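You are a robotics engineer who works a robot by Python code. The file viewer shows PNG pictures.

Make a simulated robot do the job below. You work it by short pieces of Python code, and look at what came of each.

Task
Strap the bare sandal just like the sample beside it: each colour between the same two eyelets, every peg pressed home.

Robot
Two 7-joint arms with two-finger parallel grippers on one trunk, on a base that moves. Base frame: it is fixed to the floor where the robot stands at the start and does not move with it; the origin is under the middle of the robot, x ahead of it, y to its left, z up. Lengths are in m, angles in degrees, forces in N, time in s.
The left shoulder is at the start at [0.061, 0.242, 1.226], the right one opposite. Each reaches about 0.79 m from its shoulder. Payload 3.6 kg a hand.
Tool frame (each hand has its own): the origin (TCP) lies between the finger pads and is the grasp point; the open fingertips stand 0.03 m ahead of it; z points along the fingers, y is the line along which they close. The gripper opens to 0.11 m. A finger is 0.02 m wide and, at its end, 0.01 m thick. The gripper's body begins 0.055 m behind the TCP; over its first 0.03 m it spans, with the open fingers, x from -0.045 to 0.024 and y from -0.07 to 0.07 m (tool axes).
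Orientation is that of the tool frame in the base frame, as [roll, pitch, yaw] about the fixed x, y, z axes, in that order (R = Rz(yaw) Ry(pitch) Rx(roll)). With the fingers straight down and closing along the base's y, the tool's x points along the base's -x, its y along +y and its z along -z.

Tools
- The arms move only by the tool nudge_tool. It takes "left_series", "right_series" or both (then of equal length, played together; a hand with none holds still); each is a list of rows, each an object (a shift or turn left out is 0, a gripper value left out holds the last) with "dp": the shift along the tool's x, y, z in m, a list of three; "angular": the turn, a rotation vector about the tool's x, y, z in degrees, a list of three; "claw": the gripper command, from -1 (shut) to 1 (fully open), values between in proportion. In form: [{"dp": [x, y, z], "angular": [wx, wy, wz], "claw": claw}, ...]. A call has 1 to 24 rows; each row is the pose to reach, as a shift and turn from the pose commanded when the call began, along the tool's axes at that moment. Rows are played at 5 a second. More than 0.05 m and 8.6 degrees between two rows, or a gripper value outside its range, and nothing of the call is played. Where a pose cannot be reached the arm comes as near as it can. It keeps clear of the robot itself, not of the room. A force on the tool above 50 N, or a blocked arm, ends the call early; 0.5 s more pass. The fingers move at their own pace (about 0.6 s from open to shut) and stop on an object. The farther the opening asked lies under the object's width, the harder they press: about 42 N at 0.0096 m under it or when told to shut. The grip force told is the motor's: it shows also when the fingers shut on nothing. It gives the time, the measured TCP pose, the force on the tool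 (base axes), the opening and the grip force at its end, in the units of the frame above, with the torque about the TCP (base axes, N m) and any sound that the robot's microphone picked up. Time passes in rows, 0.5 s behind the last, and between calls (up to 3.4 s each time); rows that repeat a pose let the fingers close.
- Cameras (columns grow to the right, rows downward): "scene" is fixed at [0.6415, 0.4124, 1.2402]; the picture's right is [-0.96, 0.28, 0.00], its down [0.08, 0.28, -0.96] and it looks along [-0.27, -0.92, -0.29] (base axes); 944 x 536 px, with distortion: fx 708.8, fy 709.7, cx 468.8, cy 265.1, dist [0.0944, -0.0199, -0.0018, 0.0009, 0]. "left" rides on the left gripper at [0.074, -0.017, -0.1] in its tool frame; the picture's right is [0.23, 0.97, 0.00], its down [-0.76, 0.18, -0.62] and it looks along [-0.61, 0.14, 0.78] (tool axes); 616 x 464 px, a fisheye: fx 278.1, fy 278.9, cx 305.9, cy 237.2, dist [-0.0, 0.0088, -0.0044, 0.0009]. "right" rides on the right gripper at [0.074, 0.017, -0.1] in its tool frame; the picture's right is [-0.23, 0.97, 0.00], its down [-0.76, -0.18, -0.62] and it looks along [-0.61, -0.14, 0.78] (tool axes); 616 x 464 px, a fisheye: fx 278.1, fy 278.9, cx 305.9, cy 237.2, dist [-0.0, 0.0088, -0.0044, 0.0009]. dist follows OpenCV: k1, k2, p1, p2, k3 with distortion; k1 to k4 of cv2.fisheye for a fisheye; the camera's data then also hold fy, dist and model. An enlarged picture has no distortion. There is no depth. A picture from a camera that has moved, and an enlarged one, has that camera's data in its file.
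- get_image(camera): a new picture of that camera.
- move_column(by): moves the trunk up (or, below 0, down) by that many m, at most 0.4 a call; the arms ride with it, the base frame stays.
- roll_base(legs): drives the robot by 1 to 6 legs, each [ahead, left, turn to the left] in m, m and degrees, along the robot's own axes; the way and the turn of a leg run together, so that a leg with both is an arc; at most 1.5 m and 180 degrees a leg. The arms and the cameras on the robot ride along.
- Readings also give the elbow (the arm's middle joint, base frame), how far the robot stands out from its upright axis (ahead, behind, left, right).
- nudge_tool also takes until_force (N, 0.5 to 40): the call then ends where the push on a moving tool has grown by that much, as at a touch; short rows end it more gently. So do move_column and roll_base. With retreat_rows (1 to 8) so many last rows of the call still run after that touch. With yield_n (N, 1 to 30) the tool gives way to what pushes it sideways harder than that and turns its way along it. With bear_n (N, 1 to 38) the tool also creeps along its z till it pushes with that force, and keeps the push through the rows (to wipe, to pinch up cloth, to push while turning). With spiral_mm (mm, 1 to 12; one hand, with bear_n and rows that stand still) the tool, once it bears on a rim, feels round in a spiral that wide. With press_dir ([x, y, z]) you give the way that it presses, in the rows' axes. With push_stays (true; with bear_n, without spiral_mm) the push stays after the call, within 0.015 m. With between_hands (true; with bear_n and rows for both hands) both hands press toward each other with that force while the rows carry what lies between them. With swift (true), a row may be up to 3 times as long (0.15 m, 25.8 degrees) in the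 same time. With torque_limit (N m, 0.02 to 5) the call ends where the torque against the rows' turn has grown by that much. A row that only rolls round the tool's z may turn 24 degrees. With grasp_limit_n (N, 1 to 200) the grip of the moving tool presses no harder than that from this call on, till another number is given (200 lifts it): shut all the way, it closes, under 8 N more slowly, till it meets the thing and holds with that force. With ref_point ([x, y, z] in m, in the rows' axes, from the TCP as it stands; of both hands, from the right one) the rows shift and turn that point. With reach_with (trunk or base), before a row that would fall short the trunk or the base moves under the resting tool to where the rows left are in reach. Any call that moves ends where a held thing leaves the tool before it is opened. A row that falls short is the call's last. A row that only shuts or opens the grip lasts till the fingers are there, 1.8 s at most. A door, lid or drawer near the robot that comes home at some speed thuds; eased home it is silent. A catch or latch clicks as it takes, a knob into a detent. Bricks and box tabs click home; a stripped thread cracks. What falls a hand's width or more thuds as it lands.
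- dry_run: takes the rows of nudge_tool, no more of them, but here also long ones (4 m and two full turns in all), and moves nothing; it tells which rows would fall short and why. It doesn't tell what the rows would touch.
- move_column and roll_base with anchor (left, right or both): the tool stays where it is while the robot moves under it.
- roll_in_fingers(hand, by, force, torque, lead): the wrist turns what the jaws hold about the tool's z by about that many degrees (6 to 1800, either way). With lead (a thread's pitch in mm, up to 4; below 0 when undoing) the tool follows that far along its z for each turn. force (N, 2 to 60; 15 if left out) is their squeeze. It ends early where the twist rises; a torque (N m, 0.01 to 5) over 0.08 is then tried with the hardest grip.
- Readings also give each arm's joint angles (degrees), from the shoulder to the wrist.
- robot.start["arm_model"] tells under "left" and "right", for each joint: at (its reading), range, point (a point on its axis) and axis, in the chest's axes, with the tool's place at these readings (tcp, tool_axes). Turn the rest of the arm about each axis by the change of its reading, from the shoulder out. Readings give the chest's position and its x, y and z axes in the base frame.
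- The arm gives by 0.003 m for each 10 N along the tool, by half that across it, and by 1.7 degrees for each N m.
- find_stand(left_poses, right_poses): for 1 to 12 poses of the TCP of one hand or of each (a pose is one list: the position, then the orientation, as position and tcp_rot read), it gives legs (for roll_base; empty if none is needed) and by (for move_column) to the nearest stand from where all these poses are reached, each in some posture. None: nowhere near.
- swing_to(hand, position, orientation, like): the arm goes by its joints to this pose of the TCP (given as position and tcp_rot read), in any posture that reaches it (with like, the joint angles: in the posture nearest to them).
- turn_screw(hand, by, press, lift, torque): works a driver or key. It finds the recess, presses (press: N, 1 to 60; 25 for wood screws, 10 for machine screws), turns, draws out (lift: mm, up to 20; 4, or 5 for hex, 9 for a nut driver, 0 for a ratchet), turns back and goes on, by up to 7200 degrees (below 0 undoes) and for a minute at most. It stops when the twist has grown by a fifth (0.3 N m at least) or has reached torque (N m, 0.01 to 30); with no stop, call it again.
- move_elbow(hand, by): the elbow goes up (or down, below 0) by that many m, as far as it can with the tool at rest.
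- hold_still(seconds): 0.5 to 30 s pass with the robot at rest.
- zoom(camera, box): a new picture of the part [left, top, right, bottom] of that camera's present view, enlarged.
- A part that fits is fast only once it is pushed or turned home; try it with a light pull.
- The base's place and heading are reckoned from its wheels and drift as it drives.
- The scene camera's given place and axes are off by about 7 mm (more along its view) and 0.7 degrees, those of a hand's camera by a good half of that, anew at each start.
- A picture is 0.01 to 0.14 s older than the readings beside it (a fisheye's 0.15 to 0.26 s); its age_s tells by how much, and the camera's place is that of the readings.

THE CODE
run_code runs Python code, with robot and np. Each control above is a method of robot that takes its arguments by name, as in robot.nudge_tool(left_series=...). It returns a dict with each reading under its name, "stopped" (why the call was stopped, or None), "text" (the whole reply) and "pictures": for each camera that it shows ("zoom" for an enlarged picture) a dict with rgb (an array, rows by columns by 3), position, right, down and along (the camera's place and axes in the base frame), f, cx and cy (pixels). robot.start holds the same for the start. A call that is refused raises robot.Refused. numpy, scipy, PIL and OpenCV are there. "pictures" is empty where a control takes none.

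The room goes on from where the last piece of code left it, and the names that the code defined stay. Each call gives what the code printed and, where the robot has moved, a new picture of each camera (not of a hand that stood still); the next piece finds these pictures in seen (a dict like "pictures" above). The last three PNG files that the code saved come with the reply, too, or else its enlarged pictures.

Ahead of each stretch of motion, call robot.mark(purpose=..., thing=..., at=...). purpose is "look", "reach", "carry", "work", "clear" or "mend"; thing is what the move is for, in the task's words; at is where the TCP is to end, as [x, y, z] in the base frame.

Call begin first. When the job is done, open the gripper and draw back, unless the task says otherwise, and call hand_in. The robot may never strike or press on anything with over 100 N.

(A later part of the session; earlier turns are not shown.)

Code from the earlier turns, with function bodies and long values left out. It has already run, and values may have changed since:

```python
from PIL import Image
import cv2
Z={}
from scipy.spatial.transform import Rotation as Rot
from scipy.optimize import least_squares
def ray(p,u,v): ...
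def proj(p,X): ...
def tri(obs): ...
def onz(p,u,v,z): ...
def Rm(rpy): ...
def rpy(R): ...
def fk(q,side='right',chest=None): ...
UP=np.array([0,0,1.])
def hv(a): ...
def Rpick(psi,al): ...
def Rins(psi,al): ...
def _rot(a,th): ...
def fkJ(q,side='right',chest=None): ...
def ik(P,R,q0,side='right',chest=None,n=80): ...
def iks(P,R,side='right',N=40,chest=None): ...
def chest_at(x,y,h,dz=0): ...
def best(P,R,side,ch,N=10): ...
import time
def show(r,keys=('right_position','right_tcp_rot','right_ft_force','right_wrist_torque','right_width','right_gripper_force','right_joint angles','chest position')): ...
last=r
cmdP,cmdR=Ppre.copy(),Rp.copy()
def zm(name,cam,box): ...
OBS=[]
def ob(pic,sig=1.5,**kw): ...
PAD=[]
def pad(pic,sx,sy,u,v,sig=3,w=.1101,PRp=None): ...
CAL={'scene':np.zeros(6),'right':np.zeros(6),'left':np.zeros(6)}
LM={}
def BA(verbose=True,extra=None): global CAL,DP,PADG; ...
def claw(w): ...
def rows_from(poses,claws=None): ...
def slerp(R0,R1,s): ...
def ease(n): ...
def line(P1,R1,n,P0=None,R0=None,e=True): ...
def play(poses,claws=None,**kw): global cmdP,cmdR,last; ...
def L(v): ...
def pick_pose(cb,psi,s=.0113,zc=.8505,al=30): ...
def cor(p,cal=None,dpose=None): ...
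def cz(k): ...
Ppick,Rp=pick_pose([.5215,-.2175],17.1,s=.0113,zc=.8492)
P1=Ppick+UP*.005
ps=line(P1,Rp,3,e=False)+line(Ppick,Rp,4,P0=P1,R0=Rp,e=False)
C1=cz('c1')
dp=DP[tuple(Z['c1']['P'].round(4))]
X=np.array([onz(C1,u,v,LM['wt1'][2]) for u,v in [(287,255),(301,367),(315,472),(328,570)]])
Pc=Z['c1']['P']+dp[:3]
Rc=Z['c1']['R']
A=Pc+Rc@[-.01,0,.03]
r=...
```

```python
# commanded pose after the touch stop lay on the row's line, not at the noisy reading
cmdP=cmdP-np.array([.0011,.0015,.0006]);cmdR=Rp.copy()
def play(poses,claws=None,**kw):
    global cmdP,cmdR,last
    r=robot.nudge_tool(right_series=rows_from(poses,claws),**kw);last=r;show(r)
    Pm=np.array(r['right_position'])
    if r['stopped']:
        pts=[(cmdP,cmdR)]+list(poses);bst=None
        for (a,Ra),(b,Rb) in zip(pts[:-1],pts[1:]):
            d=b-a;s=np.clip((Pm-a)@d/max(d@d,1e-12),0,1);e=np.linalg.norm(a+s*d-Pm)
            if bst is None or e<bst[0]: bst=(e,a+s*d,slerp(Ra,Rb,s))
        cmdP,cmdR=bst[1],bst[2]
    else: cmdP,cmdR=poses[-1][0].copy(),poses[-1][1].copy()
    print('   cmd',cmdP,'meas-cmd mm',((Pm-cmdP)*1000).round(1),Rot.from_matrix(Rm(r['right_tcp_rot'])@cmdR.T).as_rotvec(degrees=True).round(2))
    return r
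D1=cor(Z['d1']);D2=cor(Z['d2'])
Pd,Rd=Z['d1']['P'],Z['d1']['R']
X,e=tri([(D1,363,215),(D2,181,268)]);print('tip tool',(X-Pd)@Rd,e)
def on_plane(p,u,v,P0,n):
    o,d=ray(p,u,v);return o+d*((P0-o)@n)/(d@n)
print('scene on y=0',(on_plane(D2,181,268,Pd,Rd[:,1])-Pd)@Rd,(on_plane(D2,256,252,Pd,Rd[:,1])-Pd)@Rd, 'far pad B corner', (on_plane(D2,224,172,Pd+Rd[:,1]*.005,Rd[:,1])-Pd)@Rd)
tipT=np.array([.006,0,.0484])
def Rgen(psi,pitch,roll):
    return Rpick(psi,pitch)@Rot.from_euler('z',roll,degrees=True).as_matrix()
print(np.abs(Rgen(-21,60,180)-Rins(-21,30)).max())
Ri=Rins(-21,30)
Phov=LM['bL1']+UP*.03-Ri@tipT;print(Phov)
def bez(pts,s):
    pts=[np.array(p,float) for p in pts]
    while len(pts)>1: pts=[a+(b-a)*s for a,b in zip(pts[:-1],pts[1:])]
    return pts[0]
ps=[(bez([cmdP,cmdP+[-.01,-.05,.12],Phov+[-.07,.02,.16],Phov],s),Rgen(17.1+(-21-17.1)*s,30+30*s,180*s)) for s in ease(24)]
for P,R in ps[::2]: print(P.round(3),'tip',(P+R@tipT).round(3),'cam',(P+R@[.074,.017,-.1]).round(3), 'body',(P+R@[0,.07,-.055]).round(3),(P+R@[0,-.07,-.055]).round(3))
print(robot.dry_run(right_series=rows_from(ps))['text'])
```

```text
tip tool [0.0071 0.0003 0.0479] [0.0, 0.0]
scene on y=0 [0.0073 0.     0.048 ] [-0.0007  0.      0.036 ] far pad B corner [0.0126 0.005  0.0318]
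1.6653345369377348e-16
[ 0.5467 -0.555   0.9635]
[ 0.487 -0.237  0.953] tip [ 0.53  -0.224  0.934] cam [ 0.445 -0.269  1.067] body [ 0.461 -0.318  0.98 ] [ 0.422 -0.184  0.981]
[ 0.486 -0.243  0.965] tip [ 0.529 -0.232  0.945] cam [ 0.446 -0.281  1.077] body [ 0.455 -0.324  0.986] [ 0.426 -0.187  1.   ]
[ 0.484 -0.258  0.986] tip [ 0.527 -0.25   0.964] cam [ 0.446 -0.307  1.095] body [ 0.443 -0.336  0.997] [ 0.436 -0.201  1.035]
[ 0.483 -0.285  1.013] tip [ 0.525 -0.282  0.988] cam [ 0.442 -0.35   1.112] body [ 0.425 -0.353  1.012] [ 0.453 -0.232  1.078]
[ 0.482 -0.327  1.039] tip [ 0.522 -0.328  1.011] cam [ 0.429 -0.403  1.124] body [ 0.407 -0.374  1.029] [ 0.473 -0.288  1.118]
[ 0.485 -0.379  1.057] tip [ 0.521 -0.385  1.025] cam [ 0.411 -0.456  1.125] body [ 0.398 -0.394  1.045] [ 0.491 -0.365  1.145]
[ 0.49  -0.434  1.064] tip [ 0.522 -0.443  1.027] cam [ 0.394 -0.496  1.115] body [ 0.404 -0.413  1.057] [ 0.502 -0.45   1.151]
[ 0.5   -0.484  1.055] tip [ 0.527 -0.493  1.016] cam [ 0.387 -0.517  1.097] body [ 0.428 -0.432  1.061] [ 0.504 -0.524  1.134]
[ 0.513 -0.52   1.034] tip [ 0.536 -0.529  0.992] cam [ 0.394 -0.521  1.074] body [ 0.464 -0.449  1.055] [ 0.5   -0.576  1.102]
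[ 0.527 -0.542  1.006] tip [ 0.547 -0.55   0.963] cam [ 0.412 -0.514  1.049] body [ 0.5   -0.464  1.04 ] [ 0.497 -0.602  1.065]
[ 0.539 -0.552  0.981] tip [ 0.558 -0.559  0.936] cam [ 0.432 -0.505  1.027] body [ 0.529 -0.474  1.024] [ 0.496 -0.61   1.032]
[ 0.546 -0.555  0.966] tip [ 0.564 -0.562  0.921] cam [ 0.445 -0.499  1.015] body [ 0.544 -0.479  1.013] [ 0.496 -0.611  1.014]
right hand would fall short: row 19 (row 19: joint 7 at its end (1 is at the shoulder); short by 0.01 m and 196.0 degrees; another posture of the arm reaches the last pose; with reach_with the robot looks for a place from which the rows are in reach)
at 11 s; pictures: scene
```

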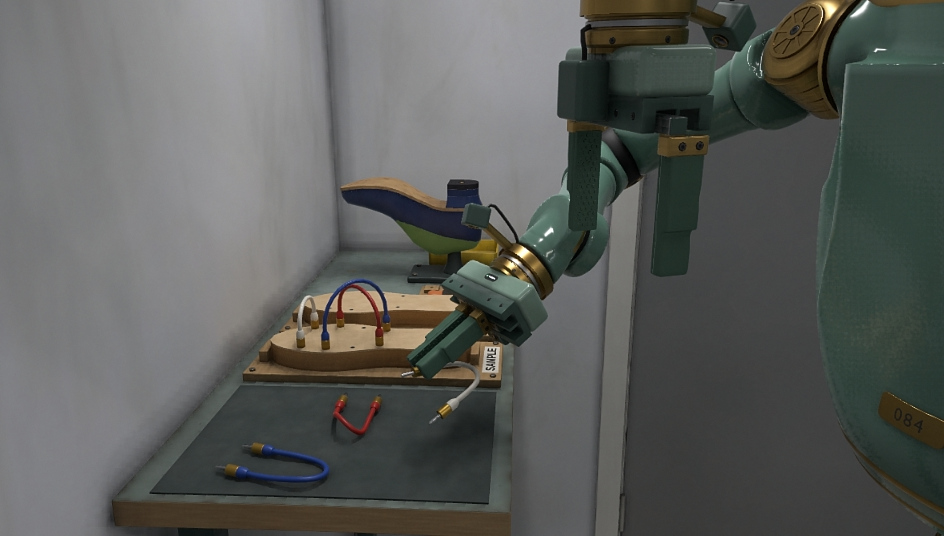

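```python
def rows_from(poses,claws=None):
    rows=[];prev=np.zeros(3)
    for i,(P,R) in enumerate(poses):
        rv=Rot.from_matrix(cmdR.T@R).as_rotvec(degrees=True);n=np.linalg.norm(rv)
        if n>1e-6:
            alt=rv*(1-360/n)
            if np.linalg.norm(alt-prev)<np.linalg.norm(rv-prev): rv=alt
        prev=rv
        row={'dp':L(cmdR.T@(P-cmdP)),'angular':L(rv)}
        if claws is not None and claws[i] is not None: row['claw']=claws[i]
        rows.append(row)
    return rows
def steps(poses):
    pts=[(cmdP,cmdR)]+list(poses)
    return (max(np.linalg.norm(b[0]-a[0]) for a,b in zip(pts[:-1],pts[1:])),max(np.degrees(Rot.from_matrix(a[1].T@b[1]).magnitude()) for a,b in zip(pts[:-1],pts[1:])))
def simq(poses,every=3):
    q=np.array(last['right_joint angles']);ch=(np.array(last['chest position']),np.array(last['chest axes']).T)
    for i,(P,R) in enumerate(poses):
        q,e,pts=ik(P,R,q,chest=ch)
        if i%every==0 or i==len(poses)-1 or e>1e-3: print(i,q.round(0),round(e,4),'el',pts[3].round(2),'wr',pts[5].round(2))
tipT=np.array([.0068,0,.048]);Phov=LM['bL1']+UP*.03-Ri@tipT
ps=[(bez([cmdP,cmdP+[-.02,-.05,.12],Phov+[-.08,.0,.16],Phov],s),Rgen(17.1+(-21-17.1)*s,30+30*s,180*s)) for s in ease(24)]
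print(steps(ps));simq(ps)
print([np.round(r['angular']).tolist() for r in rows_from(ps)[15:]])
print(robot.dry_run(right_series=rows_from(ps))['text'])
```

```text
(np.float64(0.02947300632064023), np.float64(13.784161837375702))
0 [  36.   64.  -59.  126.   18.  -52. -100.] 0.0 el [ 0.15 -0.51  1.1 ] wr [ 0.33 -0.28  1.05]
3 [ 36.  66. -55. 129.  26. -57. -90.] 0.0 el [ 0.15 -0.52  1.11] wr [ 0.33 -0.29  1.08]
6 [ 36.  72. -46. 133.  41. -64. -68.] 0.0 el [ 0.14 -0.53  1.14] wr [ 0.33 -0.31  1.12]
9 [ 37.  83. -38. 131.  59. -64. -41.] 0.0 el [ 0.11 -0.55  1.19] wr [ 0.33 -0.36  1.17]
12 [ 37.  90. -35. 120.  75. -62. -16.] 0.0 el [ 0.09 -0.55  1.22] wr [ 0.35 -0.43  1.2 ]
15 [ 39.  85. -34. 105.  83. -67.   9.] 0.0 el [ 0.11 -0.55  1.2 ] wr [ 0.39 -0.49  1.2 ]
18 [ 42.  75. -34.  91.  82. -74.  32.] 0.0 el [ 0.14 -0.54  1.16] wr [ 0.43 -0.52  1.17]
21 [ 44.  67. -35.  82.  79. -77.  47.] 0.0 el [ 0.16 -0.52  1.13] wr [ 0.45 -0.52  1.14]
23 [ 45.  66. -36.  80.  78. -77.  50.] 0.0 el [ 0.17 -0.52  1.13] wr [ 0.46 -0.52  1.13]
[[-39.0, 16.0, 150.0], [-42.0, 21.0, 160.0], [-45.0, 27.0, 169.0], [-47.0, 32.0, 177.0], [-49.0, 38.0, 183.0], [-50.0, 42.0, 188.0], [-51.0, 46.0, 191.0], [-52.0, 48.0, 193.0], [-52.0, 49.0, 194.0]]
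every row is in reach
at 11 s; pictures: scene
```

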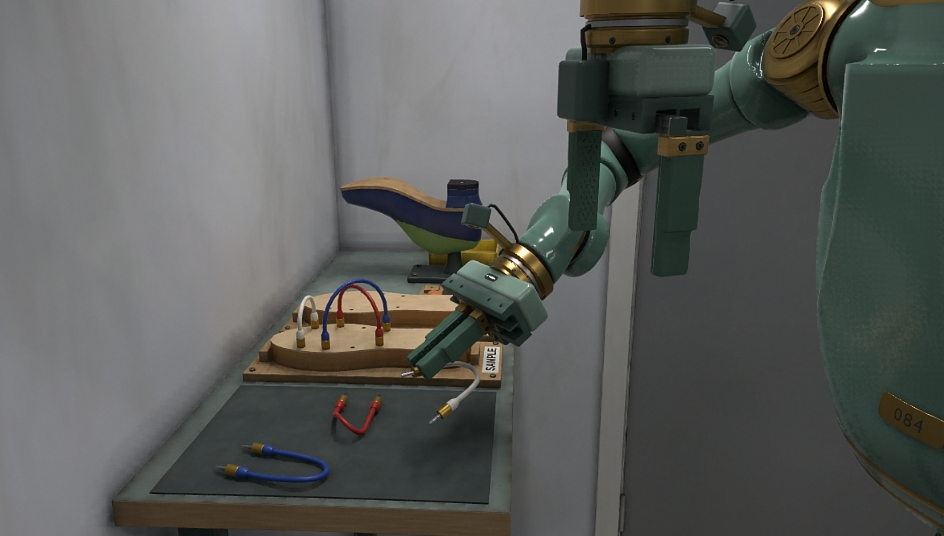

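```python
robot.mark(purpose='carry',thing='white strap, first peg to the left toe eyelet',at=L(Phov-UP*.043))
r=play(ps,swift=True)
zm('e1','right',[230,90,370,230]);zm('e2','scene',[280,240,440,331]);zm('e3','right',[200,40,420,260])
```

```text
stopped: None t 15.9
   right_position [0.5484, -0.5562, 0.9632]
   right_tcp_rot [-179.6, 30.0, 159.1]
   right_ft_force [0.0, -0.3, 0.3]
   right_wrist_torque [-0.03, -0.02, 0.0]
   right_width 0.0087
   right_gripper_force 41.8
   right_joint angles [45.0, 65.2, -35.6, 80.1, 77.7, -77.1, 50.5]
   chest position [0.0418, 0.0007, 1.229]
   ["right joints allow a turn about the tool's z of: [120.0, -220.0]"]
   cmd [ 0.5475 -0.5553  0.9636] meas-cmd mm [ 0.9 -0.9 -0.4] [-0.32  0.12 -0.1 ]
e1 1074.0 334.9 643.6 [ 0.448  -0.4972  1.0106]
e2 4179.1 1110.3 147.7 [0.6415 0.4124 1.2402]
e3 602.5 294.8 558.3 [ 0.448  -0.4972  1.0106]
at 16 s; pictures: scene, right, 041_zoom.png, 042_zoom.png, 043_zoom.png
```

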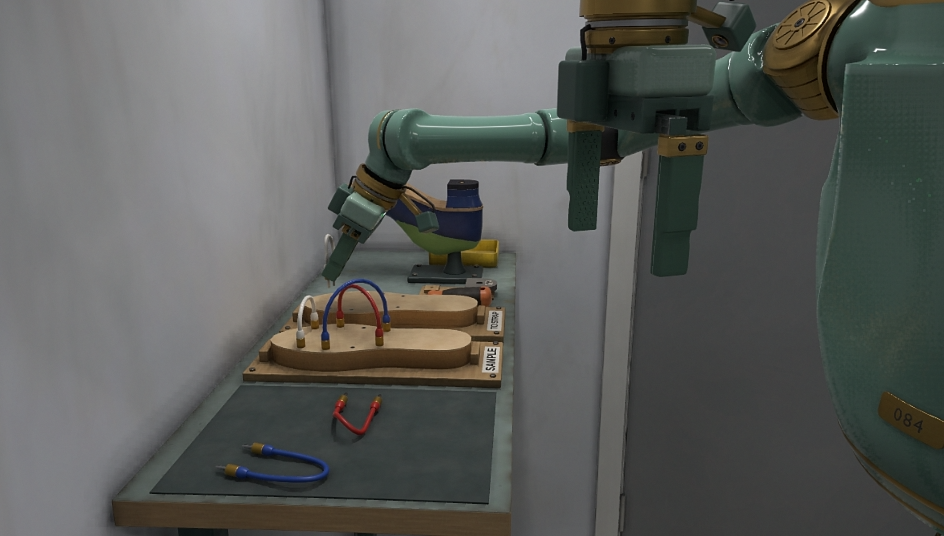

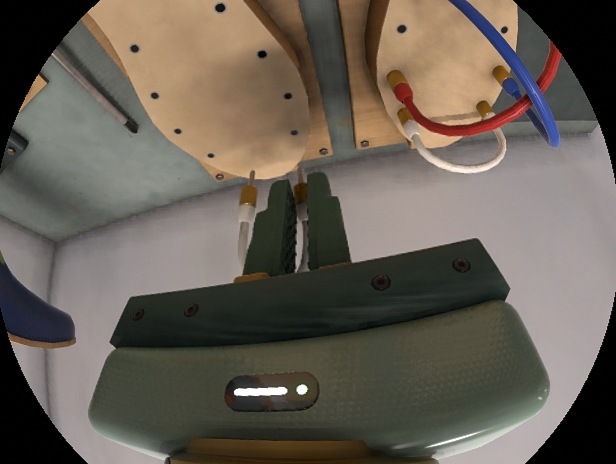

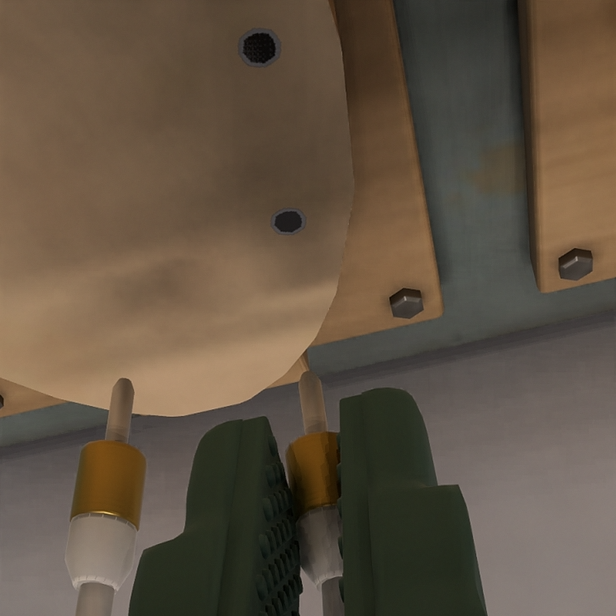

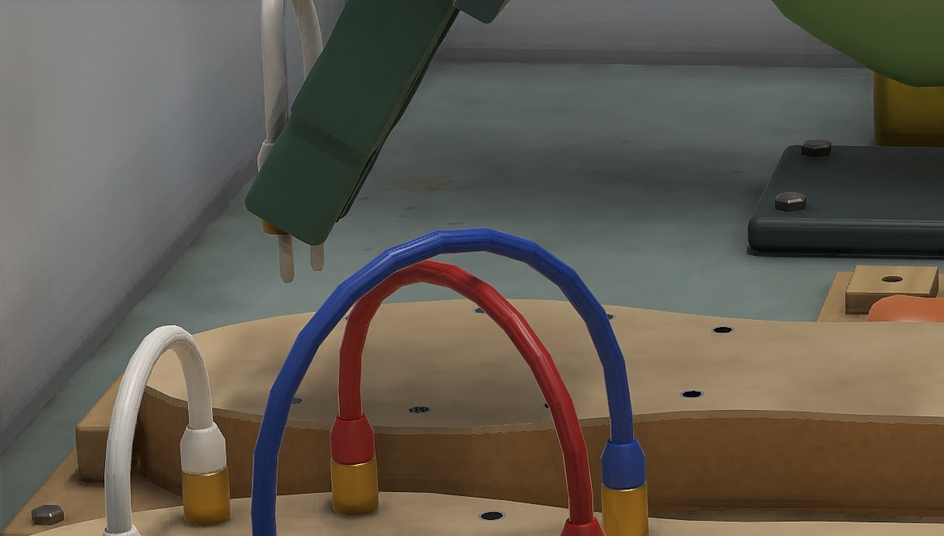

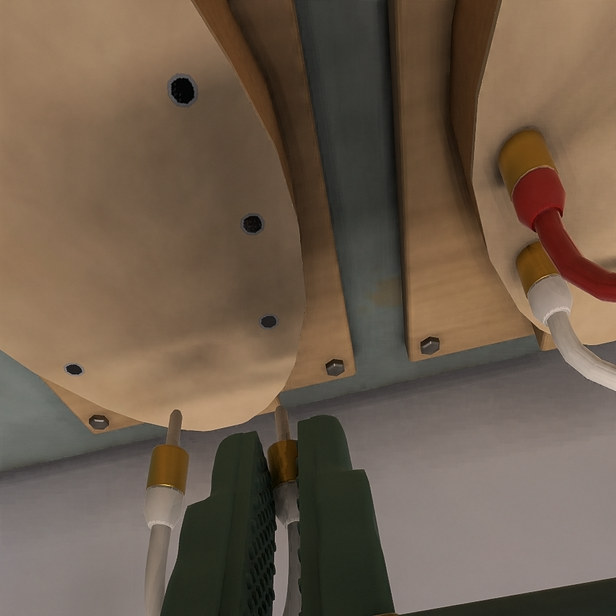

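```python
def raw(name,cam='right'):
    p=dict(seen[cam]);p['cam']=cam;p['P']=np.array(last['right_position']);p['R']=Rm(last['right_tcp_rot']);Z[name]=p;return p
def blob(pic,u,v,r):
    g=Z[pic]['rgb'].astype(float);u0,v0=int(round(u)),int(round(v))
    y0,x0=max(v0-r,0),max(u0-r,0);w=g[y0:v0+r+1,x0:u0+r+1]
    c=w[...,0]-0.0*w[...,2];bg=np.median(np.r_[c[0],c[-1],c[:,0],c[:,-1]]);lo=c.min()
    wt=np.clip((bg*.85-c)/(0.25*bg),0,1);yy,xx=np.mgrid[:w.shape[0],:w.shape[1]]
    return (x0+(wt*xx).sum()/wt.sum(),y0+(wt*yy).sum()/wt.sum())
raw('e0')
hs={n:blob('e0',u,v,rr) for n,(u,v,rr) in dict(bL4=(220,8,8),bL3=(262,54,8),bL2=(288,96,7),bL1=(294,132,6),bR4=(135,48,8),bR3=(155,96,7),bR2=(178,131,6),bR1=(211,155,5),sR3=(401,29,8)).items()}
print(hs);ob('e0',.4,**hs)
hs={n:blob('e1',u,v,rr) for n,(u,v,rr) in dict(bL2=(259,47,28),bL1=(288,221,24)).items()};print(hs);ob('e1',1.,**hs)
hs={n:blob('e3',u,v,rr) for n,(u,v,rr) in dict(bL3=(182,90,22),bR1=(74,369,14)).items()};print(hs);ob('e3',.7,**hs)
ob('e1',1.5,boltBtoeL=(407,304));ob('s1',2,boltBtoeL=(115,343))
LM.pop('boltBtoeL',None)
TP=[] # tool-frame points: (pic,name,u,v,sig)
def tp(pic,sig=2,**kw):
    for n,(u,v) in kw.items(): TP.append((pic,n,u,v,sig))
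tp('d1',Tw1=(363,215));tp('d2',Tw1=(181,268));tp('e1',Tw1=(309,371));tp('e2',Tw1=(288,282))
TL={'Tw1':np.array([.007,0,.048])}
pk=lambda p:tuple(float(v) for v in np.round(p['P'],4))
DP={}
def BA(verbose=True):
    global CAL,PADG,DP
    names=sorted({o[1] for o in OBS});tn=sorted({o[1] for o in TP})
    for n in names:
        if n not in LM:
            os_=[(cor(Z[o[0]]),o[2],o[3]) for o in OBS if o[1]==n]
            LM[n]=tri(os_)[0] if len(os_)>1 else onz(*os_[0],.888)
    for n in tn: TL.setdefault(n,np.array([.007,0,.048]))
    poses=sorted({pk(Z[o[0]]) for o in OBS if Z[o[0]]['cam']=='right'}|{pk(Z[o[0]]) for o in TP})
    pics=sorted({o[0] for o in OBS}|{o[0] for o in PAD}|{o[0] for o in TP})
    bypic={k:[o for o in OBS if o[0]==k] for k in pics}
    def unpack(x):
        cal={'scene':x[:6],'right':x[6:12],'left':x[12:18]};g=x[18:21]
        dp={k:x[21+6*i:27+6*i] for i,k in enumerate(poses)};o=21+6*len(poses)
        lm={n:x[o+3*i:o+3*i+3] for i,n in enumerate(names)};o+=3*len(names)
        return cal,g,dp,lm,{n:x[o+3*i:o+3*i+3] for i,n in enumerate(tn)}
    lab=[o for k in pics for o in bypic[k]]+[(p[0],'pad',p[4],p[5],p[8]) for p in PAD]+TP
    def tw(P,R,dp,X):
        d=dp.get(tuple(float(v) for v in np.round(P,4)))
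        return P+R@X if d is None else P+d[:3]+Rot.from_rotvec(d[3:]).apply(R@X)
    def res(x):
        cal,g,dp,lm,tl=unpack(x);r=[]
        C={k:cor(Z[k],cal,dp.get(pk(Z[k])) if Z[k]['cam']=='right' else None) for k in pics}
        for k in pics:
            os_=bypic[k]
            if os_: r+=list(((proj(C[k],np.array([lm[o[1]] for o in os_]))-np.array([o[2:4] for o in os_]))/np.array([o[4] for o in os_])[:,None]).ravel())
        for pic,P,R,w,sx,sy,u,v,s in PAD:
            r+=list((proj(C[pic],tw(P,R,dp,np.array([sx*g[0],sy*(w/2+g[1]),g[2]])))[0]-[u,v])/s)
        for pic,n,u,v,s in TP:
            r+=list((proj(C[pic],tw(Z[pic]['P'],Z[pic]['R'],dp,tl[n]))[0]-[u,v])/s)
        r+=list(cal['scene']/[.005,.005,.008,.008,.008,.008])+list(cal['right']/[.003,.003,.004,.005,.005,.005])+list(cal['left']/[.003,.003,.004,.005,.005,.005])
        r+=list((g-[.0097,.0005,.0298])/[.001,.0005,.0005])
        for k in poses: r+=list(dp[k]/[.0005,.0005,.0005,.002,.002,.002])
        for n in tn: r+=[tl[n][1]/.0004]+list((tl[n][[0,2]]-[.007,.048])/.01)
        hs=[n for n in names if n[:2] in('bL','bR','sL','sR')];zm_=np.mean([lm[n][2] for n in hs])
        r+=[(lm[n][2]-zm_)/.0001 for n in hs]
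        return np.array(r)
    x0=np.r_[CAL['scene'],CAL['right'],CAL['left'],PADG,np.concatenate([DP.get(k,np.zeros(6)) for k in poses]),np.concatenate([LM[n] for n in names]),np.concatenate([TL[n] for n in tn])]
    s=least_squares(res,x0,x_scale=1e-3,loss='soft_l1',f_scale=1.5,max_nfev=12)
    CAL,PADG,DP,lm,tl=unpack(s.x);LM.update(lm);TL.update(tl)
    for k,c in CAL.items(): print(k,(c[:3]*1000).round(1),np.degrees(c[3:]).round(2))
    print('pad',PADG,'cost',s.cost,len(s.fun))
    for i,o in enumerate(lab):
        e=s.fun[2*i:2*i+2]
        if np.abs(e).max()>2.2: print('  big',o,e*o[4])
    if verbose:
        for k in poses: print(k,(DP[k][:3]*1000).round(1),np.degrees(DP[k][3:]).round(2))
        for n in names:
            if n[:2] in('bL','bR') or verbose>1: print(n,LM[n])
        print(TL)
def cz(k):
    p=Z[k];return cor(p,None,DP.get(pk(p)) if p['cam']=='right' else None)
def true_pose(k):
    p=Z[k];d=DP.get(pk(p),np.zeros(6));return p['P']+d[:3],Rot.from_rotvec(d[3:]).as_matrix()@p['R']
t0=time.time();BA(2);print(time.time()-t0)
Pt,Rt=true_pose('e1');tipW=Pt+Rt@TL['Tw1'];print('tip',tipW,'hole-tip',LM['bL1']-tipW)
X,e=tri([(cz('e1'),123,378),(cz('e2'),318,271)]);print('second tip',X,e,X-tipW)
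```

```text
{'bL4': (np.float64(219.87257072570725), np.float64(7.453321033210331)), 'bL3': (np.float64(262.0053752535497), np.float64(54.314097363083164)), 'bL2': (np.float64(287.4881664296706), np.float64(95.62557219938836)), 'bL1': (np.float64(293.84329406678916), np.float64(132.08083864692532)), 'bR4': (np.float64(134.16580222770173), np.float64(48.24521724343168)), 'bR3': (np.float64(154.36541485524003), np.float64(95.25265932846175)), 'bR2': (np.float64(177.40861885681576), np.float64(130.82974895739636)), 'bR1': (np.float64(210.4963347078179), np.float64(155.13888541796825)), 'sR3': (np.float64(401.25675758130456), np.float64(28.564158887058394))}
{'bL2': (np.float64(258.9391172131667), np.float64(47.348833841670356)), 'bL1': (np.float64(288.06851904043504), np.float64(220.76861353802283))}
{'bL3': (np.float64(183.7260120364179), np.float64(91.7687927575742)), 'bR1': (np.float64(73.61228323514754), np.float64(368.9383197236315))}
scene [-8.2 -0.9  1.3] [0.18 0.32 0.27]
right [ 1.9  4.1 -5.3] [0.09 0.1  0.4 ]
left [-4.1 -0.6 -5.8] [ 0.12 -0.12  0.2 ]
pad [0.0098 0.0007 0.0296] cost 40.27180431965108 286
  big ('c2', 'pad', -1, 1, 3) [10.0224  2.0623]
(0.2867, -0.3773, 1.1293) [ 0.5 -0.2 -0. ] [-0.01 -0.04 -0.03]
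(0.4496, -0.227, 0.9714) [ 0.4 -0.1  0.5] [ 0.02 -0.02 -0.04]
(0.4864, -0.2358, 0.9516) [ 0.3  0.  -0.1] [-0.  0. -0.]
(0.49, -0.2267, 0.8882) [-0.2  0.6 -0.1] [ 0.02 -0.02 -0.  ]
(0.4917, -0.2254, 0.8768) [-0.7 -0.3 -0.6] [-0.01  0.02  0.01]
(0.5484, -0.5562, 0.9632) [-0.3  0.6  0.3] [0.02 0.   0.02]
bL1 [ 0.5646 -0.5627  0.8884]
bL2 [ 0.5362 -0.5477  0.8884]
bL3 [ 0.5048 -0.5413  0.8884]
bL4 [ 0.471  -0.539   0.8884]
bR1 [ 0.5425 -0.6204  0.8884]
bR2 [ 0.5098 -0.6165  0.8884]
bR3 [ 0.4811 -0.602   0.8884]
bR4 [ 0.4541 -0.5833  0.8884]
boltBL [ 0.3465 -0.4635  0.8635]
boltBR [ 0.311  -0.557   0.8637]
boltBtoeL [ 0.6241 -0.5691  0.8637]
boltSL [ 0.3951 -0.3355  0.8637]
boltSR [ 0.3596 -0.429   0.8636]
boltStoeL [ 0.6725 -0.4403  0.8641]
bt1 [ 0.684  -0.2718  0.8571]
bt2 [ 0.7077 -0.2394  0.8578]
matFL [ 0.763  -0.2242  0.8515]
matFR [ 0.6867 -0.424   0.8522]
matNL [ 0.4738 -0.1144  0.8515]
rt1 [ 0.5699 -0.3529  0.8581]
rt2 [ 0.5326 -0.3379  0.8575]
sL3 [ 0.553  -0.4131  0.8884]
sR3 [ 0.5299 -0.4742  0.8884]
wt1 [ 0.5337 -0.2136  0.8575]
wt2 [ 0.5221 -0.1749  0.8575]
{'Tw1': array([0.0073, 0.0001, 0.0474])}
4.879365921020508
tip [ 0.5643 -0.562   0.9188] hole-tip [ 0.0003 -0.0008 -0.0304]
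second tip [ 0.5541 -0.5904  0.9117] [0.1, 0.1] [-0.0101 -0.0284 -0.0071]
at 16 s; pictures: none, as the robot has not moved
```

```python
def crop(pic,box,sc,marks=(),name='crop.png',lines=(),gain=1.0):
    im=Z[pic]['rgb'][box[1]:box[3],box[0]:box[2]]
    im=np.clip(im.astype(float)*gain,0,255).astype(np.uint8)
    im=cv2.resize(im,None,fx=sc,fy=sc,interpolation=cv2.INTER_CUBIC)
    f=lambda p:(int(round((p[0]-box[0]+.5)*sc-.5)),int(round((p[1]-box[1]+.5)*sc-.5)))
    for m in marks: cv2.drawMarker(im,f(m),(0,255,0),cv2.MARKER_CROSS,9,1)
    for a,b in lines: cv2.line(im,f(a),f(b),(0,255,0),1,cv2.LINE_AA)
    Image.fromarray(im).save(name)
def peg_lines(pic,tip,ax):
    # silhouettes of pin and collar; ax points from the collar to the tip
    C=cz(pic);n=np.cross(ax,tip-C['position']);n/=np.linalg.norm(n);out=[]
    for r_,s0,s1 in ((.0018,.002,.013),(.0055,.013,.030)):
        for sg in(1,-1): out.append(proj(C,np.array([tip-ax*s0+sg*n*r_,tip-ax*s1+sg*n*r_])))
    return out
def axT(a): return np.array([np.sin(np.radians(a)),0,np.cos(np.radians(a))])
for pic,box,scl in (('d2',(160,190,340,300),5),('e2',(230,130,350,300),5)):
    Pt,Rt=true_pose(pic);tip=Pt+Rt@TL['Tw1']
    crop(pic,box,scl,proj(cz(pic),tip),pic+'.png',peg_lines(pic,tip,Rt@axT(30)),1.4)
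```

```text
at 16 s; pictures: d2.png, e2.png
```

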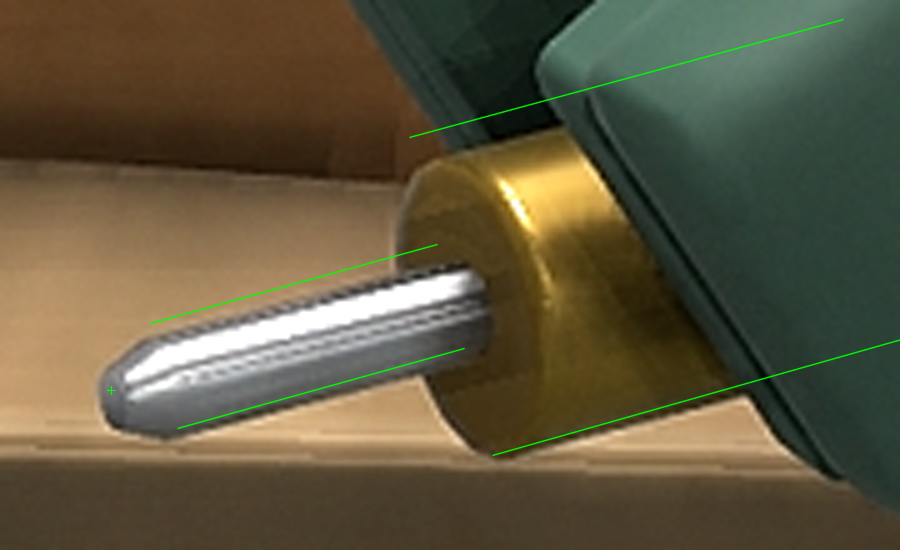

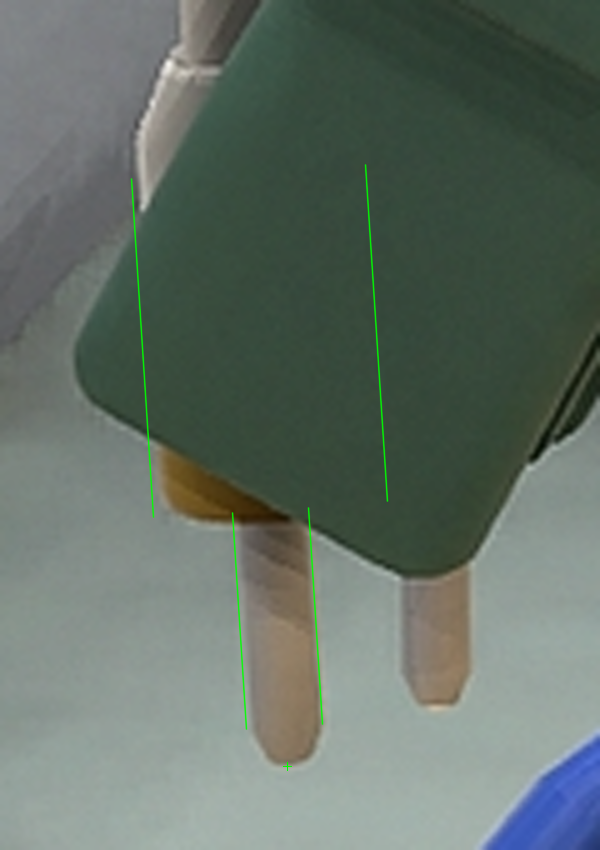

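```python
Pt,Rt=true_pose('e1');tipW=Pt+Rt@TL['Tw1']
dlt=LM['bL1']+UP*.003-tipW
r=play(line(cmdP+dlt,cmdR,6))
zm('f1','right',[250,120,350,220]);zm('f2','scene',[280,240,440,331]);raw('f0')
```

```text
stopped: None t 17.6
   right_position [0.5478, -0.5564, 0.9355]
   right_tcp_rot [179.9, 30.0, 159.0]
   right_ft_force [-1.0, -0.6, 0.1]
   right_wrist_torque [-0.02, 0.01, -0.02]
   right_width 0.0087
   right_gripper_force 41.8
   right_joint angles [42.6, 63.8, -35.9, 78.0, 75.5, -72.7, 48.6]
   chest position [0.0417, 0.0007, 1.229]
   ["right joints allow a turn about the tool's z of: [240.0, -220.0]"]
   cmd [ 0.5478 -0.556   0.9362] meas-cmd mm [-0.  -0.4 -0.7] [ 0.08 -0.03  0.05]
f1 1573.6 344.5 713.3 [ 0.4466 -0.498   0.9848]
f2 4179.1 1110.3 147.7 [0.6415 0.4124 1.2402]
at 18 s; pictures: scene, right, 046_zoom.png, 047_zoom.png
```

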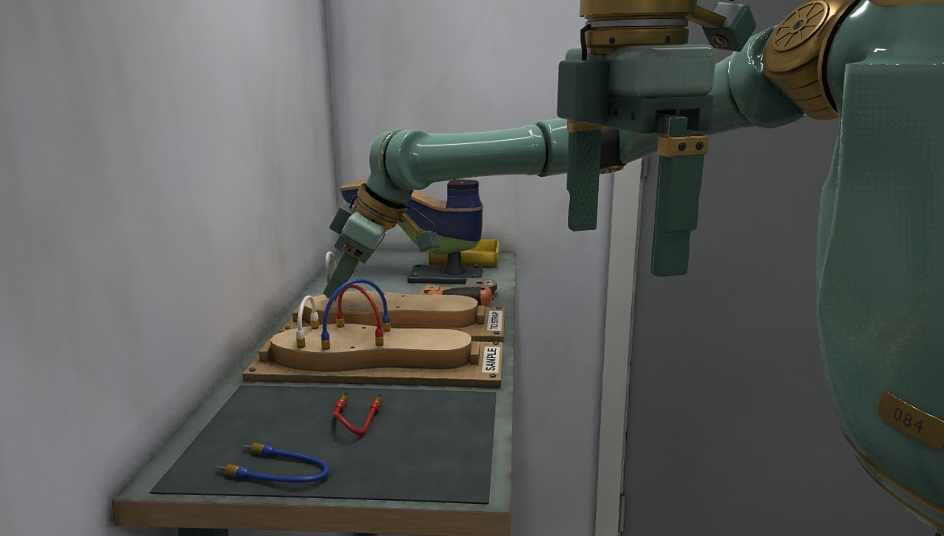

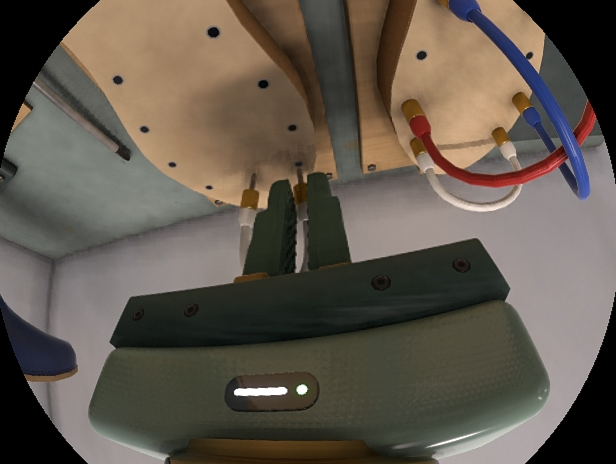

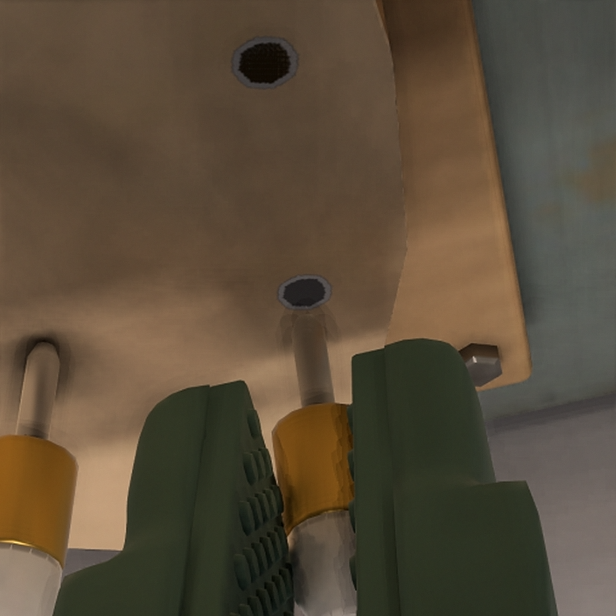

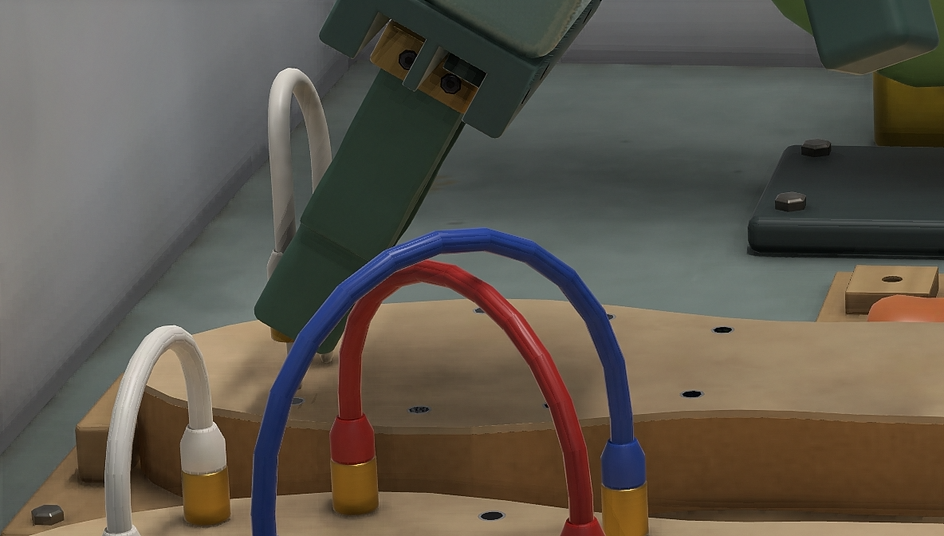

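```python
def holes_obs(pic,sig=.4,names=None):
    C=cz(pic);H,W=Z[pic]['rgb'].shape[:2];out={}
    for n in names or [k for k in LM if k[:2] in('bL','bR','sL','sR')]:
        uv=proj(C,LM[n])[0];rad=np.linalg.norm(proj(C,LM[n]+.003*C['right'])[0]-uv)
        rr=int(rad*1.3+3)
        if not(rr<uv[0]<W-rr and rr<uv[1]<H-rr): continue
        b=blob(pic,*uv,rr);b=blob(pic,*b,rr)
        if np.isfinite(b).all() and np.linalg.norm(b-uv)<rad*.7: out[n]=tuple(round(float(x),2) for x in b)
    return out
hs=holes_obs('f0');print(hs);hs.pop('bL1',None);ob('f0',.5,**hs)
ob('f1',1,bL2=(265,62.5),bL1=(304,291.5));tp('f1',3,Tw1=(307.5,311))
BA(False)
Pt,Rt=true_pose('f1');tipW=Pt+Rt@TL['Tw1'];print('tip',tipW,'hole-tip',LM['bL1']-tipW,TL)
crop('f1',(240,250,380,430),4,proj(cz('f1'),np.array([tipW,LM['bL1'],[*tipW[:2],LM['bL1'][2]]])),'f1.png',peg_lines('f1',tipW,Rt@axT(30)),1.6)
crop('f2',(250,310,350,420),7,proj(cz('f2'),np.array([tipW,LM['bL1']])),'f2.png',(),1.6)
```

```text
code25:9: RuntimeWarning: invalid value encountered in scalar divide
  return (x0+(wt*xx).sum()/wt.sum(),y0+(wt*yy).sum()/wt.sum())
Traceback (most recent call last):
  File "code28", line 11, in <module>
    hs=holes_obs('f0');print(hs);hs.pop('bL1',None);ob('f0',.5,**hs)
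  File "code28", line 8, in holes_obs
    b=blob(pic,*uv,rr);b=blob(pic,*b,rr)
                         ~~~~^^^^^^^^^^^
  File "code25", line 5, in blob
    g=Z[pic]['rgb'].astype(float);u0,v0=int(round(u)),int(round(v))
                                            ~~~~~^^^
ValueError: cannot convert float NaN to integer
at 18 s; pictures: none, as the robot has not moved
```

```python
import warnings;warnings.filterwarnings('ignore')
def holes_obs(pic,names=None):
    C=cz(pic);H,W=Z[pic]['rgb'].shape[:2];out={}
    for n in names or [k for k in LM if k[:2] in('bL','bR','sL','sR')]:
        uv=proj(C,LM[n])[0];rad=np.linalg.norm(proj(C,LM[n]+.003*C['right'])[0]-uv)
        rr=int(rad*1.3+3)
        if not(rr<uv[0]<W-rr and rr<uv[1]<H-rr): continue
        try: b=blob(pic,*uv,rr);b=np.array(blob(pic,*b,rr))
        except Exception: continue
        if np.isfinite(b).all() and np.linalg.norm(b-uv)<rad*.7: out[n]=tuple(round(float(x),2) for x in b)
    return out
hs=holes_obs('f0');print(hs);hs.pop('bL1',None);ob('f0',.5,**hs)
ob('f1',1,bL2=(265,62.5),bL1=(304,291.5));tp('f1',3,Tw1=(307.5,311))
BA(False)
Pt,Rt=true_pose('f1');tipW=Pt+Rt@TL['Tw1'];print('tip',tipW,'hole-tip',LM['bL1']-tipW,TL)
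crop('f1',(240,250,380,430),4,proj(cz('f1'),np.array([tipW,LM['bL1'],[*tipW[:2],LM['bL1'][2]]])),'f1.png',peg_lines('f1',tipW,Rt@axT(30)),1.6)
crop('f2',(250,310,350,420),7,proj(cz('f2'),np.array([tipW,LM['bL1']])),'f2.png',(),1.6)
```

```text
{'bL2': (293.87, 132.06)}
scene [-7.9 -1.4  0.8] [0.13 0.29 0.27]
right [ 2.   4.  -5.2] [0.1  0.08 0.38]
left [-3.9 -0.6 -5.7] [ 0.11 -0.11  0.2 ]
pad [0.0098 0.0007 0.0297] cost 53.10515991150154 300
  big ('f0', 'bL2', 293.87, 132.06, 0.5) [-1.2229 -4.1335]
  big ('a4', 'pad', 1, 1, 3) [6.8466 3.7861]
  big ('c2', 'pad', -1, 1, 3) [10.1412  1.395 ]
tip [ 0.5644 -0.5627  0.8909] hole-tip [ 0.0005 -0.0004 -0.0032] {'Tw1': array([0.0072, 0.0001, 0.0478])}
at 18 s; pictures: f1.png, f2.png
```

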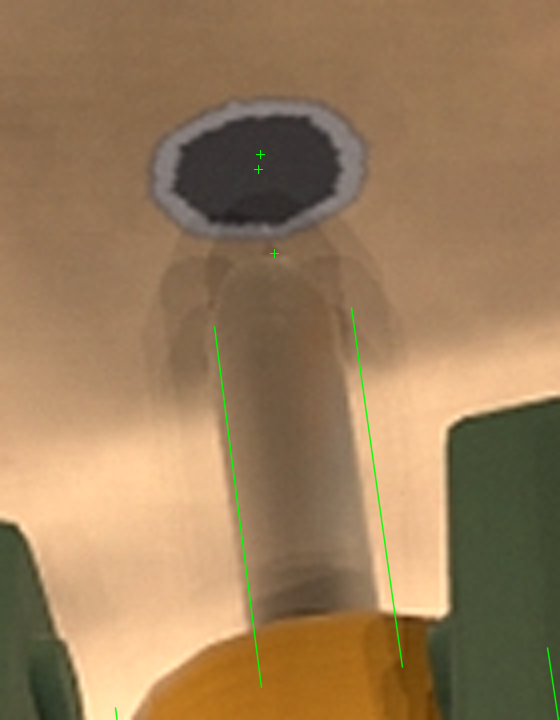

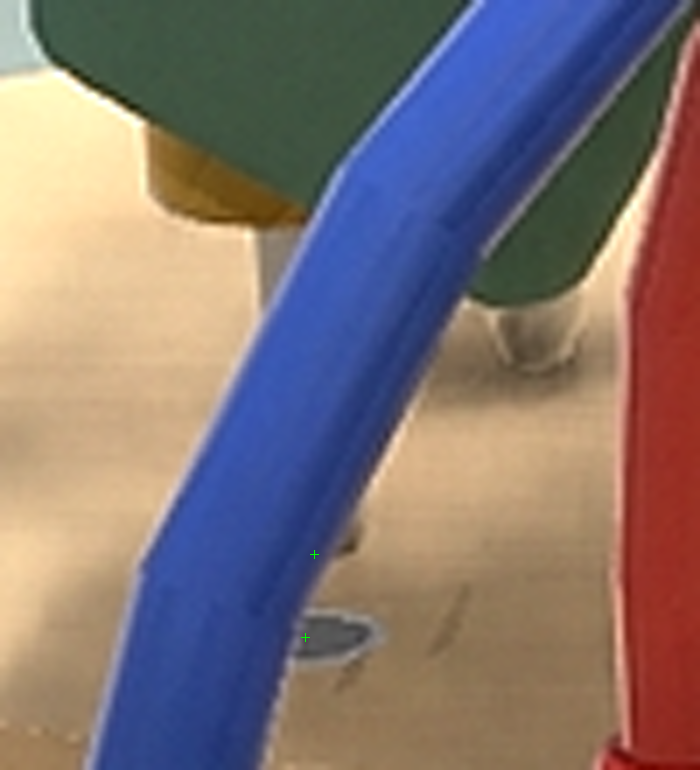

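```python
OBS[:]=[o for o in OBS if o[0]!='f0']
raw('f0')
Pstart=cmdP+np.array([.0003,-.0002,0])
robot.mark(purpose='work',thing='white strap, press the first peg home',at=L(Pstart-UP*.017))
ps=[(Pstart-UP*d,cmdR) for d in np.arange(.001,.0231,.002)]
r=play(ps,until_force=18)
print('depth',Pstart[2]-r['right_position'][2]-.0032)
zm('g1','right',[220,130,350,260]);zm('g2','scene',[280,240,440,331])
```

```text
stopped: None t 20.5
   right_position [0.5477, -0.5555, 0.9196]
   right_tcp_rot [179.9, 30.7, 158.8]
   right_ft_force [0.3, -1.6, 11.0]
   right_wrist_torque [-0.13, -0.2, -0.03]
   right_width 0.0087
   right_gripper_force 42.6
   right_joint angles [41.2, 62.7, -36.1, 76.5, 73.0, -69.4, 47.7]
   chest position [0.041, -0.0005, 1.2293]
   ["right joints allow a turn about the tool's z of: [130.0, -220.0]", 'heard: snap']
   cmd [ 0.5481 -0.5562  0.9132] meas-cmd mm [-0.4  0.7  6.4] [-0.17 -0.68 -0.15]
depth 0.01336044332300144
g1 1220.5 410.5 511.7 [ 0.4471 -0.4978  0.9657]
g2 4179.1 1110.3 147.7 [0.6415 0.4124 1.2402]
at 21 s; pictures: scene, right, 050_zoom.png, 051_zoom.png
```

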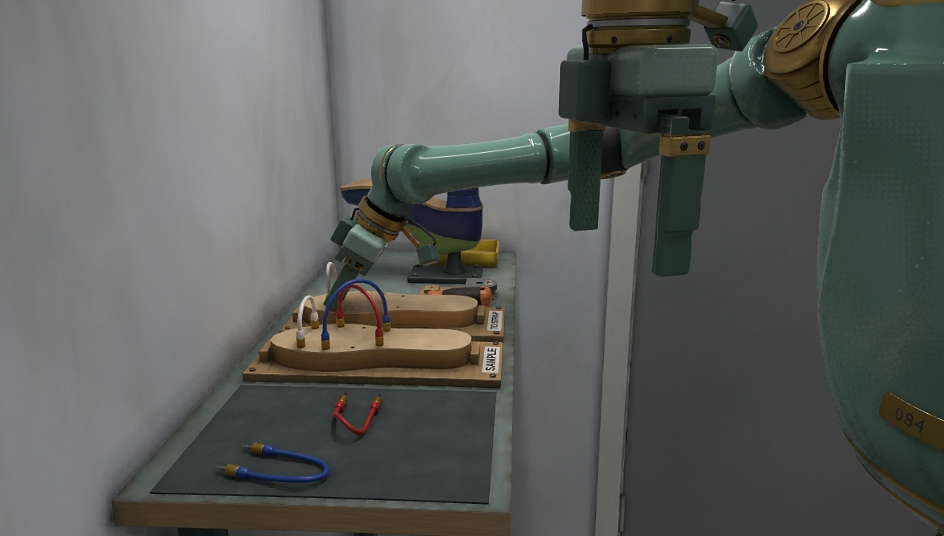

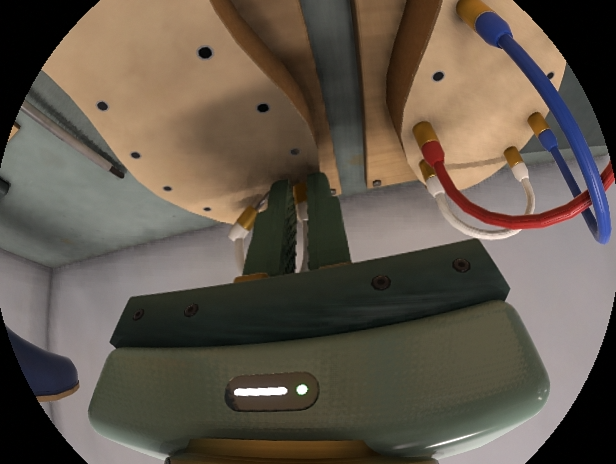

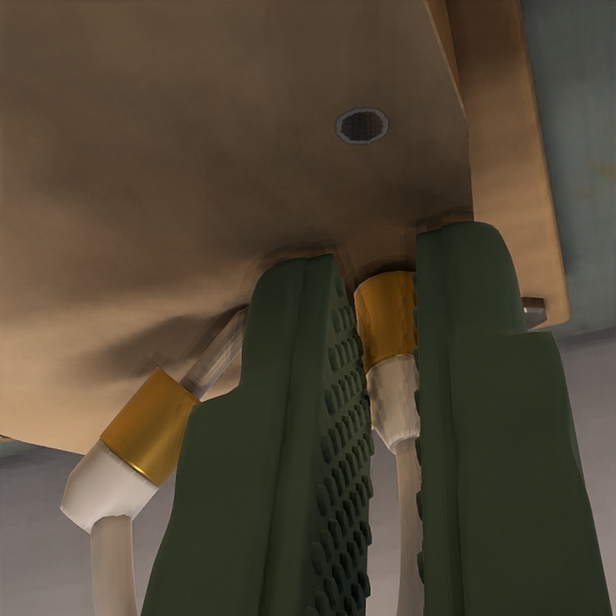

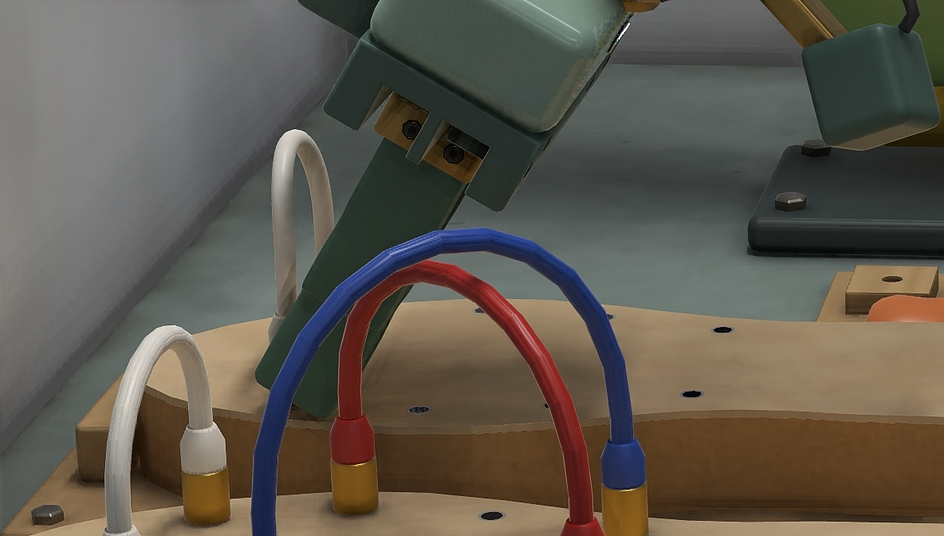

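```python
robot.mark(purpose='clear',thing='white strap, first peg',at=L(cmdP+UP*.0075))
P0=cmdP.copy()
ps=[(P0+UP*.003,cmdR),(P0+UP*.006,cmdR)]+[(P0+UP*.0073,cmdR)]*7
cl=[-1.,-1.]+[claw(w) for w in (.016,.024,.032,.040,.048,.056,.062)]
r=play(ps,cl)
zm('h1','right',[180,130,340,290]);zm('h2','scene',[280,240,440,331])
```

```text
stopped: None t 22.6
   right_position [0.5488, -0.5547, 0.9205]
   right_tcp_rot [-180.0, 30.1, 158.9]
   right_ft_force [0.6, -0.4, 1.2]
   right_wrist_torque [-0.03, 0.03, -0.02]
   right_width 0.0622
   right_gripper_force 0.0
   right_joint angles [41.7, 62.6, -36.2, 76.6, 73.6, -70.7, 48.0]
   chest position [0.0401, -0.0002, 1.2291]
   ["right joints allow a turn about the tool's z of: [130.0, -220.0]"]
   cmd [ 0.5481 -0.5562  0.9205] meas-cmd mm [0.7 1.5 0. ] [-0.04 -0.09 -0.1 ]
h1 956.1 491.6 418.1 [ 0.4484 -0.4976  0.9692]
h2 4179.1 1110.3 147.7 [0.6415 0.4124 1.2402]
at 23 s; pictures: scene, right, 054_zoom.png, 055_zoom.png
```

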